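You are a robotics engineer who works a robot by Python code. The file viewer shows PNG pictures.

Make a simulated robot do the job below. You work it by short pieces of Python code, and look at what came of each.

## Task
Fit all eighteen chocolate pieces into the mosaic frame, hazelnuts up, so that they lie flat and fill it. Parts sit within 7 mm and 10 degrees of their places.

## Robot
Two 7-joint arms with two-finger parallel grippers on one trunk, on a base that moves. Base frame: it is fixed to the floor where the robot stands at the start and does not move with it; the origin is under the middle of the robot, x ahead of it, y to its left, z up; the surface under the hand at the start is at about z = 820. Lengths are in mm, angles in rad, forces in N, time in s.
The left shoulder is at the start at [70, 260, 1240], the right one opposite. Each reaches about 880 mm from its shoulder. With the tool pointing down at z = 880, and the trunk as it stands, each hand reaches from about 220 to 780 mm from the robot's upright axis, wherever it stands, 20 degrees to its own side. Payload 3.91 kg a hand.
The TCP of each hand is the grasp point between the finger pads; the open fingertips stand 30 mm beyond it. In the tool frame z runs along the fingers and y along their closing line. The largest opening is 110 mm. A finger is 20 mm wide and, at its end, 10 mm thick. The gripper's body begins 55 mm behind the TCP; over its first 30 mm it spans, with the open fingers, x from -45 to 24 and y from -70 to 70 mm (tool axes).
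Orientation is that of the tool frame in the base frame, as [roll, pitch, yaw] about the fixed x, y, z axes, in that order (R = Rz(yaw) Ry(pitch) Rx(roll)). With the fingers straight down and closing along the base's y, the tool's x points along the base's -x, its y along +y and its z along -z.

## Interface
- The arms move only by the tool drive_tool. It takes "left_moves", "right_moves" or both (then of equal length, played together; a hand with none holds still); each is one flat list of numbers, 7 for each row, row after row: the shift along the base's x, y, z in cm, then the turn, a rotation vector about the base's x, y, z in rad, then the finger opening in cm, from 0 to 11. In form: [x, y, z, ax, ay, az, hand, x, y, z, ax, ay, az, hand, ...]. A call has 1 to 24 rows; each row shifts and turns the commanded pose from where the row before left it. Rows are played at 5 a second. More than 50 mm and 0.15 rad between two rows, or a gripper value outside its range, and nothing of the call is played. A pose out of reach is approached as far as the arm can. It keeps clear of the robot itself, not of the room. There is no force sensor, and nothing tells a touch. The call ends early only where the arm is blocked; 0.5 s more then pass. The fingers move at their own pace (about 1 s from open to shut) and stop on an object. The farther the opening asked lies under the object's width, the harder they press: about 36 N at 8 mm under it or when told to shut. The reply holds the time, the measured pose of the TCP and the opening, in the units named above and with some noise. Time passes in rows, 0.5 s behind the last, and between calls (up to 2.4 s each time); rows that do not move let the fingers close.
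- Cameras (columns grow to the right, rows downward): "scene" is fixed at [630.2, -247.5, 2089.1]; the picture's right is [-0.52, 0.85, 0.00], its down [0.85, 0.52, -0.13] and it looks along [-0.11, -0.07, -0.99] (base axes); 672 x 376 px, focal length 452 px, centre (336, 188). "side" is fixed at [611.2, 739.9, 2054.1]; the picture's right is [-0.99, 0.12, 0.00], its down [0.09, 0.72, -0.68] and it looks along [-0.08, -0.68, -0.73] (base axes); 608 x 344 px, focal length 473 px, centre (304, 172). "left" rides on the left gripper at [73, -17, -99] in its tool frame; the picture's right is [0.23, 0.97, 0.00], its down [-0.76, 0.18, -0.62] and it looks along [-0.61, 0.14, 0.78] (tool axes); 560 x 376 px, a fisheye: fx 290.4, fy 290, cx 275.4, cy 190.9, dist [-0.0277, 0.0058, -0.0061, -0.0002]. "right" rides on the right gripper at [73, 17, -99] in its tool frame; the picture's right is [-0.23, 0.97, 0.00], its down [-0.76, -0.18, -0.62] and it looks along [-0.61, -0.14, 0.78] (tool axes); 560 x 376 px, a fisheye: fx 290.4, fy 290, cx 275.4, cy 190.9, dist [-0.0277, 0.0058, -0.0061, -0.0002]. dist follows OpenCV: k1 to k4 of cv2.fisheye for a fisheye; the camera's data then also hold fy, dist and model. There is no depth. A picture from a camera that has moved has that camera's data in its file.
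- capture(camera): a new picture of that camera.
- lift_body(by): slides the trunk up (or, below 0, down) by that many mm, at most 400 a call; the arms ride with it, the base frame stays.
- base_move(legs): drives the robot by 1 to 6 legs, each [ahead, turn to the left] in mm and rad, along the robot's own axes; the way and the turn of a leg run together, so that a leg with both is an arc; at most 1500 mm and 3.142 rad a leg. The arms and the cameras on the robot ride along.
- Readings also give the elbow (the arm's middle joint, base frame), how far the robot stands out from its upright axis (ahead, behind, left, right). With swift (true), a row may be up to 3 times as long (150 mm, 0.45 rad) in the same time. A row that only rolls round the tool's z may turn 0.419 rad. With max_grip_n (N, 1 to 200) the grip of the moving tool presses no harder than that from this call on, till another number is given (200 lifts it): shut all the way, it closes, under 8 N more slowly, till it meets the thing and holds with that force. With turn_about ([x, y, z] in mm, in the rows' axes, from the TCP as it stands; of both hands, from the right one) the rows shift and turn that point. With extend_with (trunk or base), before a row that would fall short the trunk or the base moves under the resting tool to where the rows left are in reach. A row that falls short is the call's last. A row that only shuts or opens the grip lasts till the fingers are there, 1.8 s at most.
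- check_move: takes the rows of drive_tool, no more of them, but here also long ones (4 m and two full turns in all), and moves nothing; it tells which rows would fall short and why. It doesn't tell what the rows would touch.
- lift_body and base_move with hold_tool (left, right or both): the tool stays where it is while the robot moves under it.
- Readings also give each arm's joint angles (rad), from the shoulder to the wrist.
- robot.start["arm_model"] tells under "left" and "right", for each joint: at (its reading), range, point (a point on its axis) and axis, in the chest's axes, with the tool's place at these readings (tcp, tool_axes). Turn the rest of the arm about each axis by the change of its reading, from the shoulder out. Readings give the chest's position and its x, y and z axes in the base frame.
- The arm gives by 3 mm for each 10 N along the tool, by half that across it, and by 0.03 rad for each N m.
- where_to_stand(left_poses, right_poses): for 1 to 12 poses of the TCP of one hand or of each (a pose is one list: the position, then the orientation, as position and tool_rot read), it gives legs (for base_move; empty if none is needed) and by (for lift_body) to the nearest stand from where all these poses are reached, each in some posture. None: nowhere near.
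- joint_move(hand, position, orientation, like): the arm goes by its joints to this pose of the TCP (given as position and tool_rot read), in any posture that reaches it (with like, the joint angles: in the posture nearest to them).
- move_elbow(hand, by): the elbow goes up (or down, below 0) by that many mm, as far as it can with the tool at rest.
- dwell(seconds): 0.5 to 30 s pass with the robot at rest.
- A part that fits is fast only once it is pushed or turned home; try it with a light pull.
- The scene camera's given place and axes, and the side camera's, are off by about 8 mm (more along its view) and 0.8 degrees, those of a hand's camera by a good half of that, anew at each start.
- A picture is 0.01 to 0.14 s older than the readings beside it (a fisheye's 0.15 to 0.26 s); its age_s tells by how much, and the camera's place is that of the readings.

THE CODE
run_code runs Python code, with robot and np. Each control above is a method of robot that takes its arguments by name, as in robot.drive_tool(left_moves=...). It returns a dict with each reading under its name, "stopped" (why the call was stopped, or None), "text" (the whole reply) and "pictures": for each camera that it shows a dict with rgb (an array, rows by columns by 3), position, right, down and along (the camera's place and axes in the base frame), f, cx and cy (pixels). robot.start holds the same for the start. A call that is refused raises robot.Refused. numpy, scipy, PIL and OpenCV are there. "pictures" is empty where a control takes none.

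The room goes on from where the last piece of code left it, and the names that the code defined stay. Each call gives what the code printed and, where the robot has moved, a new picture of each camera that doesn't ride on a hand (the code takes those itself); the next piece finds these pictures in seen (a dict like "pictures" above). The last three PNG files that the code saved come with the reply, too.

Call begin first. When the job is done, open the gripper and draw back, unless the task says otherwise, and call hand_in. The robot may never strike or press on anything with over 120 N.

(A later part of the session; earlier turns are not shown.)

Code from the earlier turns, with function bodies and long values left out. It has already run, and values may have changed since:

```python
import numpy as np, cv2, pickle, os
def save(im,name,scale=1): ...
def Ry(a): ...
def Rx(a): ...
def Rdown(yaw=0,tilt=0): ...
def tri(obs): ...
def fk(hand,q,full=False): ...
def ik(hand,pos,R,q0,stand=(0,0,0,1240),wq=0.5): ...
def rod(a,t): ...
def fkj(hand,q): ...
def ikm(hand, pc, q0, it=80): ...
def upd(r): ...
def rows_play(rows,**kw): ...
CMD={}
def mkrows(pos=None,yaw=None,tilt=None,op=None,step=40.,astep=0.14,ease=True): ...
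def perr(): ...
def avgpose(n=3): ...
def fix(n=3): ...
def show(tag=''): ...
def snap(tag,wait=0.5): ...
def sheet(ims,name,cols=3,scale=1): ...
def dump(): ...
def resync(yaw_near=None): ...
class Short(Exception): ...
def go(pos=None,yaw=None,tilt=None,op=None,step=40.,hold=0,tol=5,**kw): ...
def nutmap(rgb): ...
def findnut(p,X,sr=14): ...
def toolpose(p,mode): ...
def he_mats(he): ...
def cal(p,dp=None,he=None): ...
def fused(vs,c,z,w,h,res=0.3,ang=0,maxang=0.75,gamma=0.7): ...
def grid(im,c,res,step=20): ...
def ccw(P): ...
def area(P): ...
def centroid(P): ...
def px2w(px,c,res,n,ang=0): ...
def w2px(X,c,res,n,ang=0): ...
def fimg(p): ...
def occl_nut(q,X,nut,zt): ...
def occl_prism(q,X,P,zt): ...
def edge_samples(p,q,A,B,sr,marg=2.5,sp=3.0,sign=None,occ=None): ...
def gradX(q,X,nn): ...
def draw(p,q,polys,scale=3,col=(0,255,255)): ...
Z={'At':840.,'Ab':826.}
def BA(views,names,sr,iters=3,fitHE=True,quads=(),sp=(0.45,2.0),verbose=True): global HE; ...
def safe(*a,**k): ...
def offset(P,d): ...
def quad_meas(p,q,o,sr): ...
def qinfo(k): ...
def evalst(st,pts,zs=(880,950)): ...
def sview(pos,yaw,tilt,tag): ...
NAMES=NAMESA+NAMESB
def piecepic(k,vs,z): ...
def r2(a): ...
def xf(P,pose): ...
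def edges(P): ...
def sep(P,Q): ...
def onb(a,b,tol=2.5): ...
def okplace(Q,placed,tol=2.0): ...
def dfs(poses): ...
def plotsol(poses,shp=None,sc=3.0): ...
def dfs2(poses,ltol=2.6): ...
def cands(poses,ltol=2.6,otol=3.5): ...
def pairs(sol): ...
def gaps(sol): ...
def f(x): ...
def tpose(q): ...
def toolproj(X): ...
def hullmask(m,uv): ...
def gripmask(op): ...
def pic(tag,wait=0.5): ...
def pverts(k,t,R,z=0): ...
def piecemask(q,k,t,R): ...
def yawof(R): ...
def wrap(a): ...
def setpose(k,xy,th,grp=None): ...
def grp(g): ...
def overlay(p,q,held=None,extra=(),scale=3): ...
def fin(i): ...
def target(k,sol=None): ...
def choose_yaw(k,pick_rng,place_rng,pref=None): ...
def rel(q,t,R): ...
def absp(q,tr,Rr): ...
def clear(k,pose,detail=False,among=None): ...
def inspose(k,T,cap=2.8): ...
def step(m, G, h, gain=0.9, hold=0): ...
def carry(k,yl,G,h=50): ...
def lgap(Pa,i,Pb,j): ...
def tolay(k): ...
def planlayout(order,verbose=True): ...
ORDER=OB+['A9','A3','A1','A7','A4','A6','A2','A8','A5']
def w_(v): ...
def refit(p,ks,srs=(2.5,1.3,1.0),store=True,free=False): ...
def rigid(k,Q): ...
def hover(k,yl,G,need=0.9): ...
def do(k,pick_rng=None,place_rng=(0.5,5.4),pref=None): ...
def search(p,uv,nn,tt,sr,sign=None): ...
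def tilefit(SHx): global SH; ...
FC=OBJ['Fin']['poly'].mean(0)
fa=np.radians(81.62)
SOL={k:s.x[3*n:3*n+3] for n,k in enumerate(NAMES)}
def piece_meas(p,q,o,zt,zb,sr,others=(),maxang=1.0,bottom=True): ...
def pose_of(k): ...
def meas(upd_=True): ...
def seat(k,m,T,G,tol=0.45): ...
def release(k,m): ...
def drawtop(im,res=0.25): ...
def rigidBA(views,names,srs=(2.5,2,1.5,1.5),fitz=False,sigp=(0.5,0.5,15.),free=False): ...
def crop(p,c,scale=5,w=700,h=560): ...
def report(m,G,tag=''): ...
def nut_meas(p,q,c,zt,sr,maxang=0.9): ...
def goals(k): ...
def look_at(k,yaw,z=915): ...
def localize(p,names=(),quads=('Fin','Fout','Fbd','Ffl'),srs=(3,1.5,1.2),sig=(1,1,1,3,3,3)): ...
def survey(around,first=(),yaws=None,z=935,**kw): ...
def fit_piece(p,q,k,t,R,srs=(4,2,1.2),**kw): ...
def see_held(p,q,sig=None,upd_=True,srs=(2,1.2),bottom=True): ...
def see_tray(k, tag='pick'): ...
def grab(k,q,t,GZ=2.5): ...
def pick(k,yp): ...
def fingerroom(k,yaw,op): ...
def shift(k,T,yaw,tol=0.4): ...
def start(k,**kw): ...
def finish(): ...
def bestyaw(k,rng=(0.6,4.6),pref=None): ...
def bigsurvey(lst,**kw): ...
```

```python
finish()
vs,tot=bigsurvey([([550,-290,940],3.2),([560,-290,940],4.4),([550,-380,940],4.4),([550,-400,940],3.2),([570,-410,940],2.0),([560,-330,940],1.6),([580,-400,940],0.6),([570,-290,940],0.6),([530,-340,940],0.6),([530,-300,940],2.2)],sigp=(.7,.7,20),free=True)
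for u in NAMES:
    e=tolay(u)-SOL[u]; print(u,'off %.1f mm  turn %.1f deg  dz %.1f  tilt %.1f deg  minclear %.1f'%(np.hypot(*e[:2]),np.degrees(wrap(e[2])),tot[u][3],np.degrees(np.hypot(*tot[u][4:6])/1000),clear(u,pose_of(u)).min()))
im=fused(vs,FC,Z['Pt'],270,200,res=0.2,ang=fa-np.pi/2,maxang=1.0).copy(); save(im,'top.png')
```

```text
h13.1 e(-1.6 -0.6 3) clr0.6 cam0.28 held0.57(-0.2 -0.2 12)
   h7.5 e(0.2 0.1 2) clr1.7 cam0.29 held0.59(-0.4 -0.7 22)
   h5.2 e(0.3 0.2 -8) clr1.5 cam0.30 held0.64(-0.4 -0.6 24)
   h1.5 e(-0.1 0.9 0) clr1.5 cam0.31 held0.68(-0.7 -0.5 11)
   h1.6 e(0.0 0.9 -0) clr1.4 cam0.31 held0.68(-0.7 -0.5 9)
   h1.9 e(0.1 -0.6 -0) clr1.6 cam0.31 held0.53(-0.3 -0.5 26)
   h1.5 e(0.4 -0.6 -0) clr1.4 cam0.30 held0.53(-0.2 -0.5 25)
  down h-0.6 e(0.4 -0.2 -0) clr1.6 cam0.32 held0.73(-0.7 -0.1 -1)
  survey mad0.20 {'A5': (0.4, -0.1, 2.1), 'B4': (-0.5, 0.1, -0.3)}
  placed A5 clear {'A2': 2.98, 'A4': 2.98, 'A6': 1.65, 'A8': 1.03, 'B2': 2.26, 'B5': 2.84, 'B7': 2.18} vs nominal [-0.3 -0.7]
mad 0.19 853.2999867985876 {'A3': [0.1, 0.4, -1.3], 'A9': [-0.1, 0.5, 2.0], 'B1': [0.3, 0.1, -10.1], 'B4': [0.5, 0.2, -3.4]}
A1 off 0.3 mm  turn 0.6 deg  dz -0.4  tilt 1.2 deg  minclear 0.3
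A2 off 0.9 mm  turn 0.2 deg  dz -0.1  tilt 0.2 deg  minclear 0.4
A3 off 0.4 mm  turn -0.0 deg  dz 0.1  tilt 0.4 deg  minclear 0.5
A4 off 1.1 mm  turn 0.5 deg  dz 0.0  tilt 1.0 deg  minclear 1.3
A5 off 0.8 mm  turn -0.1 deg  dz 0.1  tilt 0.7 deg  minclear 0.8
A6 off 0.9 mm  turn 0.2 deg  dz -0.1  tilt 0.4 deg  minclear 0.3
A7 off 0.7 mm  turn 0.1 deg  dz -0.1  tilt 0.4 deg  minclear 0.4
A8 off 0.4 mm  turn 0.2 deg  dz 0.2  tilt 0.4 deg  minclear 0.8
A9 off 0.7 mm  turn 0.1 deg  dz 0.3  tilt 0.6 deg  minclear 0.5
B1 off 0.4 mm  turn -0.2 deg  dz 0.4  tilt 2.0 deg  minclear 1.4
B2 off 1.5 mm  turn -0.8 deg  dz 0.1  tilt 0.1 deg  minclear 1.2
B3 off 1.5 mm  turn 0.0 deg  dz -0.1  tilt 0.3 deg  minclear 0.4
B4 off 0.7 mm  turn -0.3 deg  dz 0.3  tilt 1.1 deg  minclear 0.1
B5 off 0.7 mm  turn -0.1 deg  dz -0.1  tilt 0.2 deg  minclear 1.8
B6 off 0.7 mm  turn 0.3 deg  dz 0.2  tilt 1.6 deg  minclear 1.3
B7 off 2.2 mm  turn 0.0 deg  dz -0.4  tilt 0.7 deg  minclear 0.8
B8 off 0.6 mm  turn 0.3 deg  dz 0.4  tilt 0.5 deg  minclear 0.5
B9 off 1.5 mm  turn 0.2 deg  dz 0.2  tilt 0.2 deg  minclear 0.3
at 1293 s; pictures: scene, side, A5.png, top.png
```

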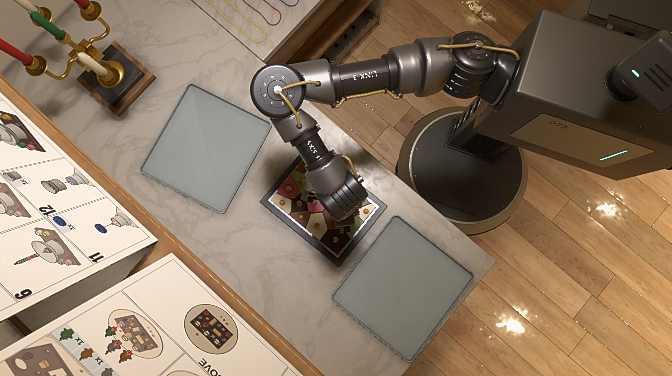

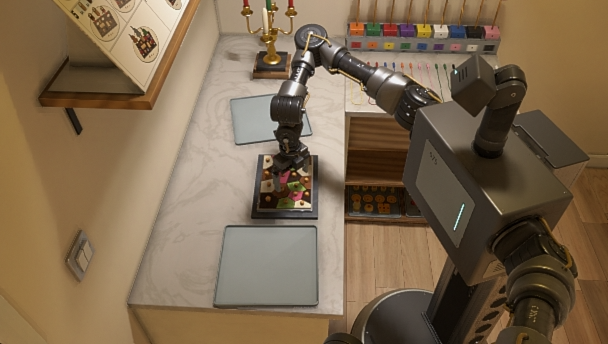

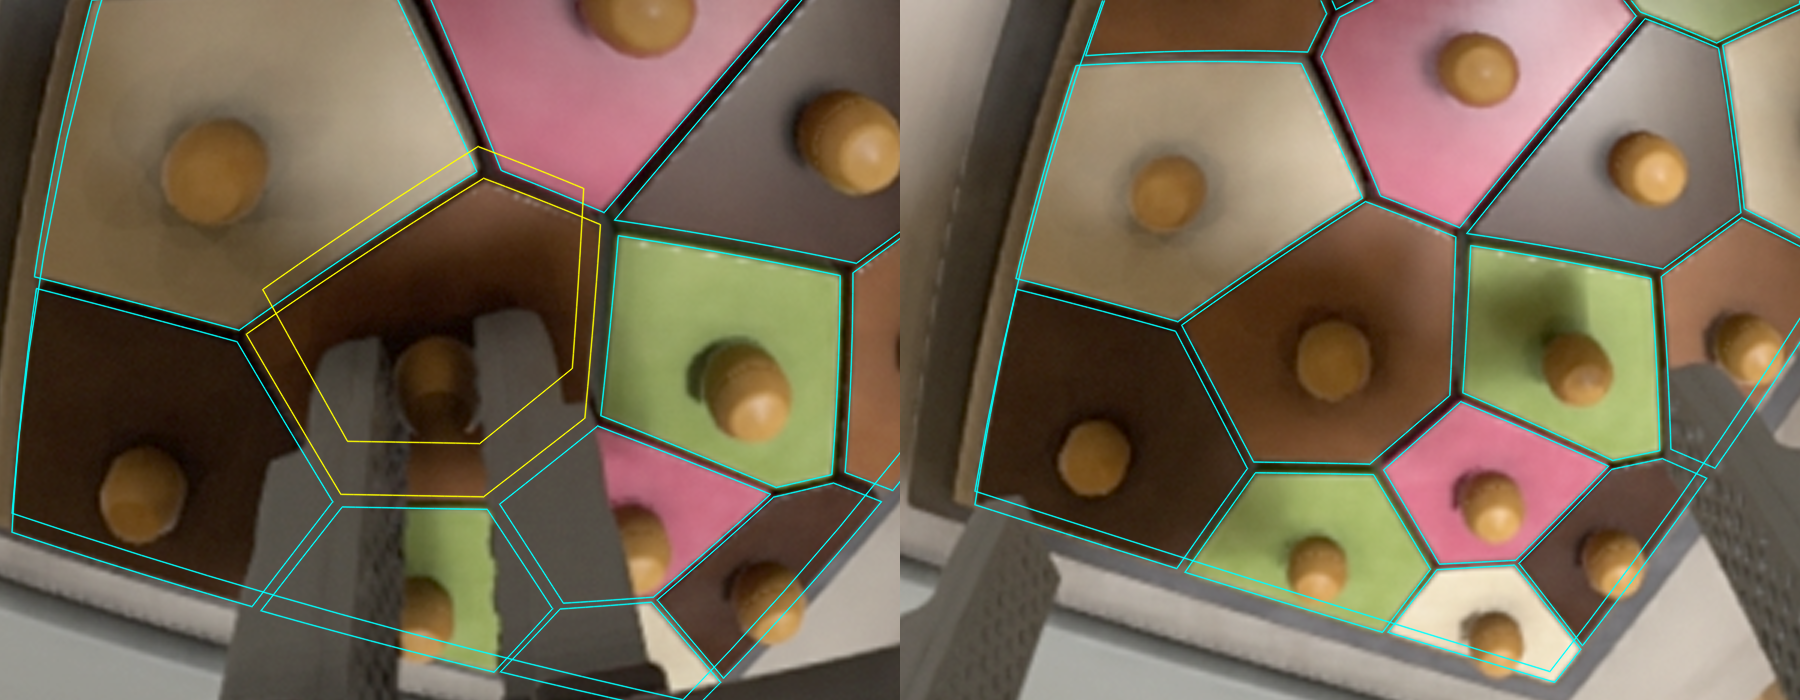

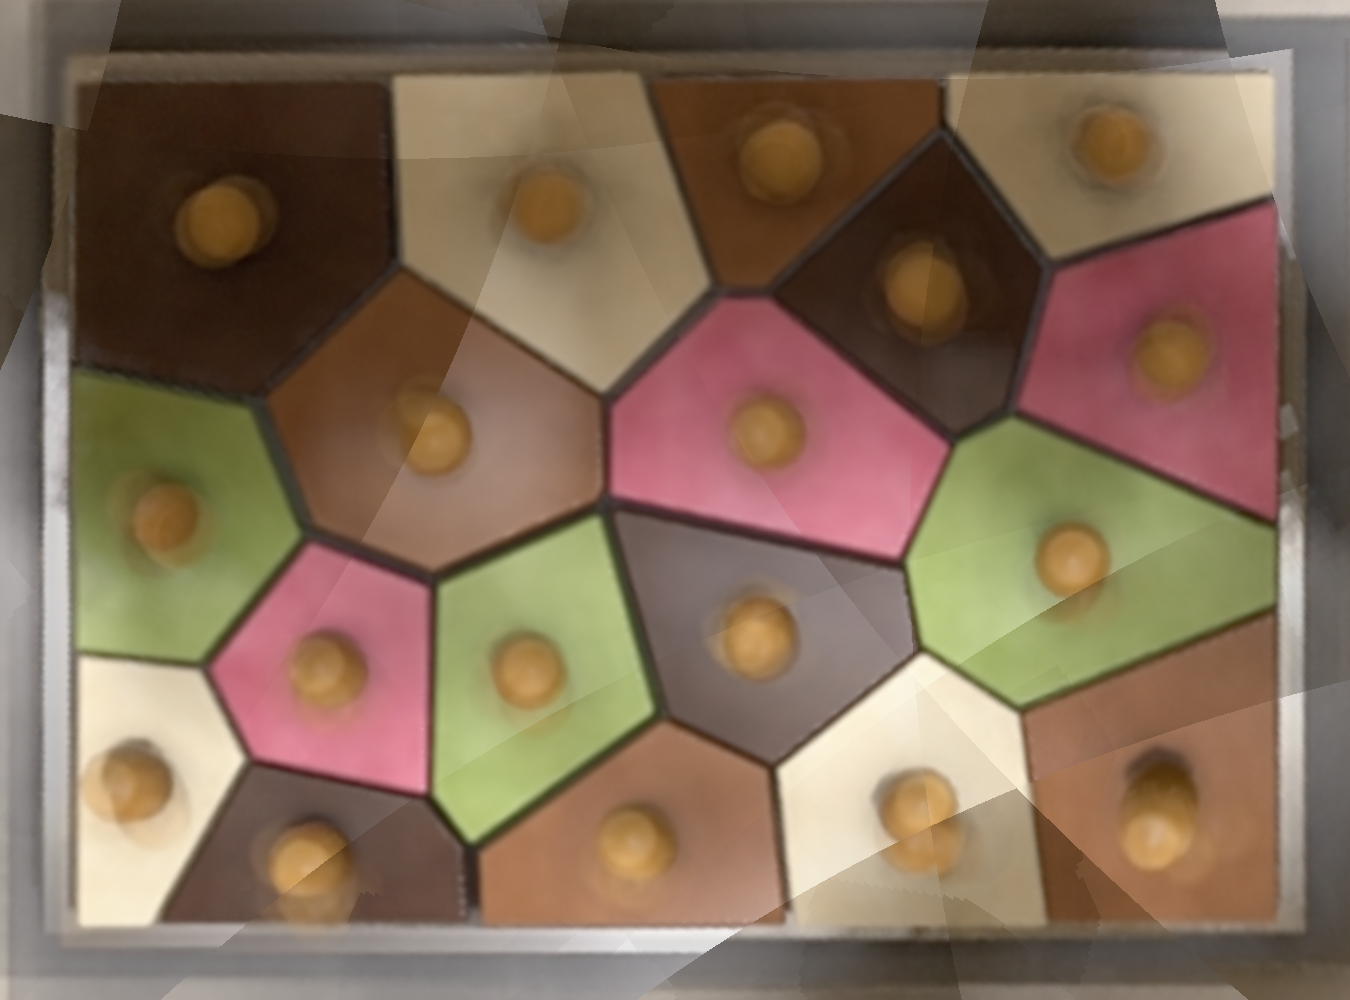

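```python
go([*CMD['p'][:2],960]); go([600,-220,960],4.4,0,110); safe([590,-230,935],4.5,-0.3); p=pic('final')
save(cv2.resize((255*(p['rgb'][:280,60:520]/255.)**0.75).astype(np.uint8),None,fx=3,fy=3,interpolation=cv2.INTER_CUBIC),'final.png')
go([600,-200,980],4.4,0); go([600,-60,1060],3.2,0,110); upd(robot.dwell(seconds=2)); show()
s0=robot.start['pictures']['scene']['rgb']; s1=robot.capture(camera='scene')['pictures']['scene']['rgb']
save(np.concatenate([s0[:,:500],s1[:,:500]],1),'cmp.png',1.8)
```

```text
p [ 599.2  -61.6 1057.9] err [0.8 1.6 2.1] [ 3.7 -1.8  3.4] q [ 2.02  0.43 -1.97  1.89 -1.25  0.32 -0.01] open 109.8 el [532.5, -282.7, 1383.0] t 1306.2
at 1306 s; pictures: scene, side, final.png, cmp.png
```

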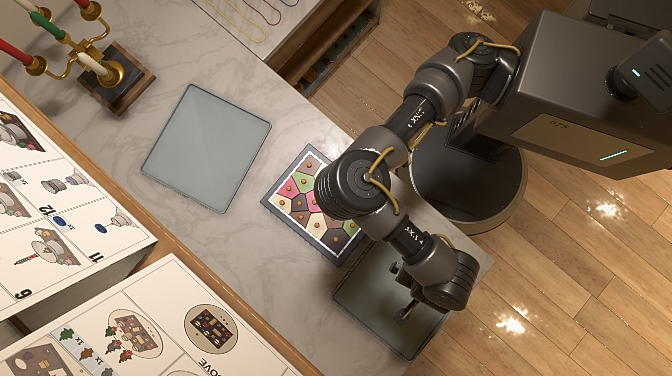

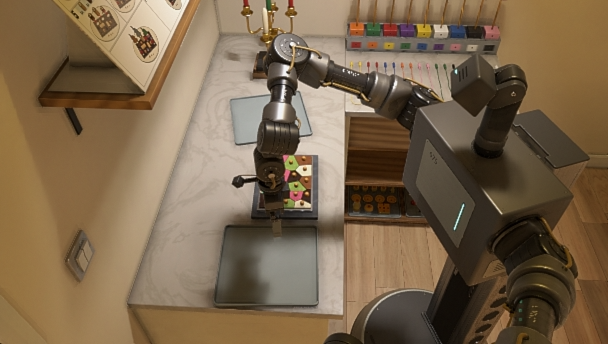

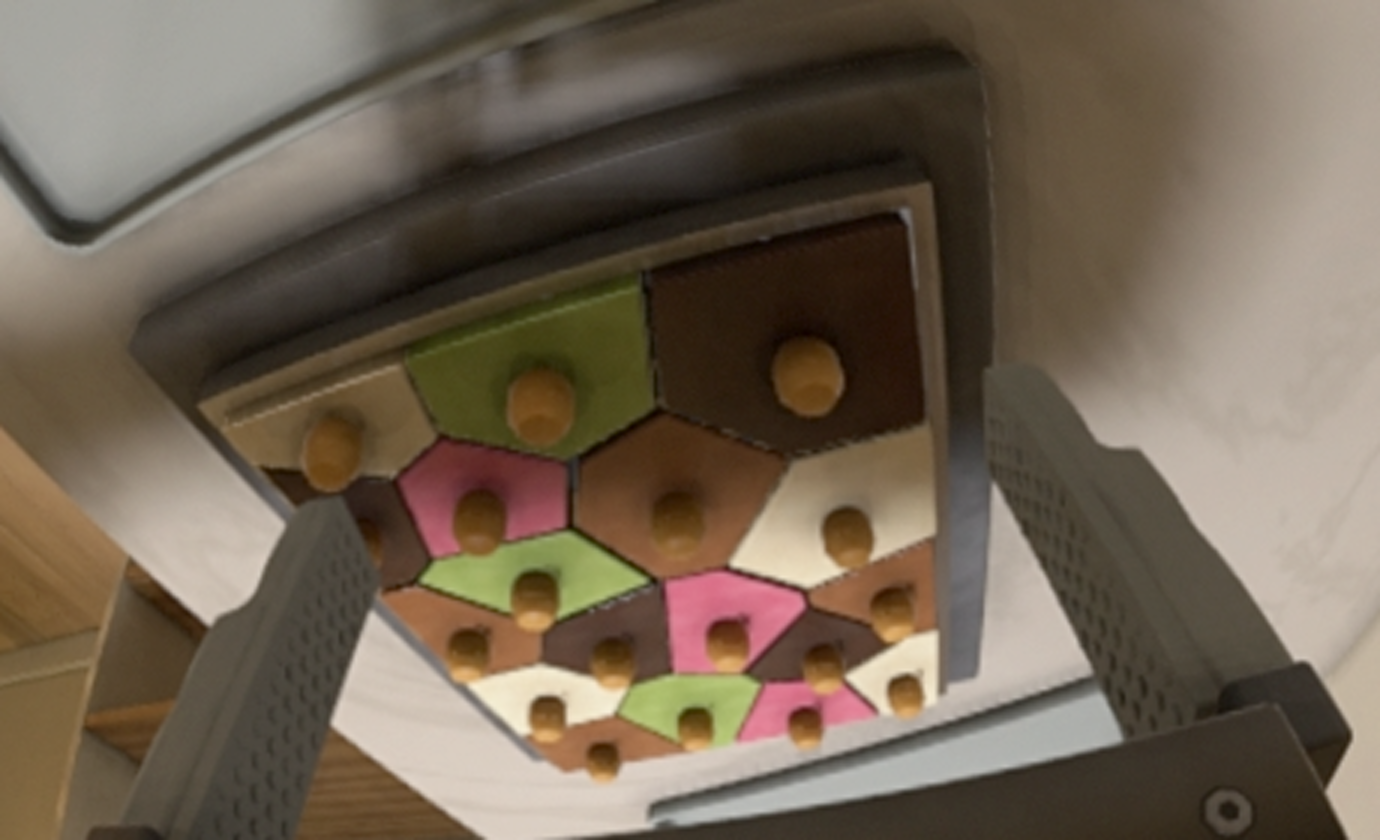

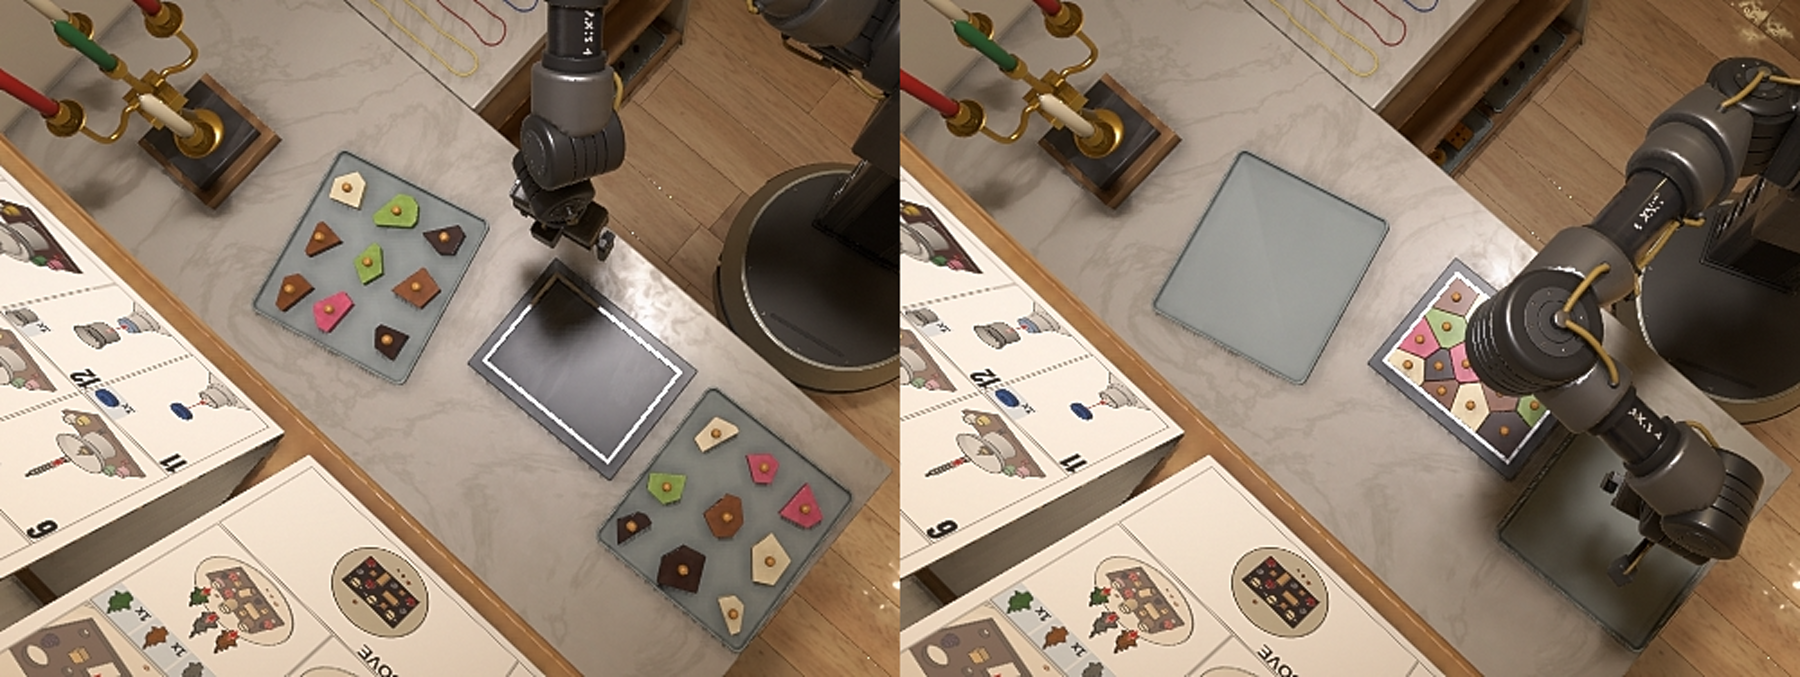

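Request:
hand_in()

```text
Handed in.
```

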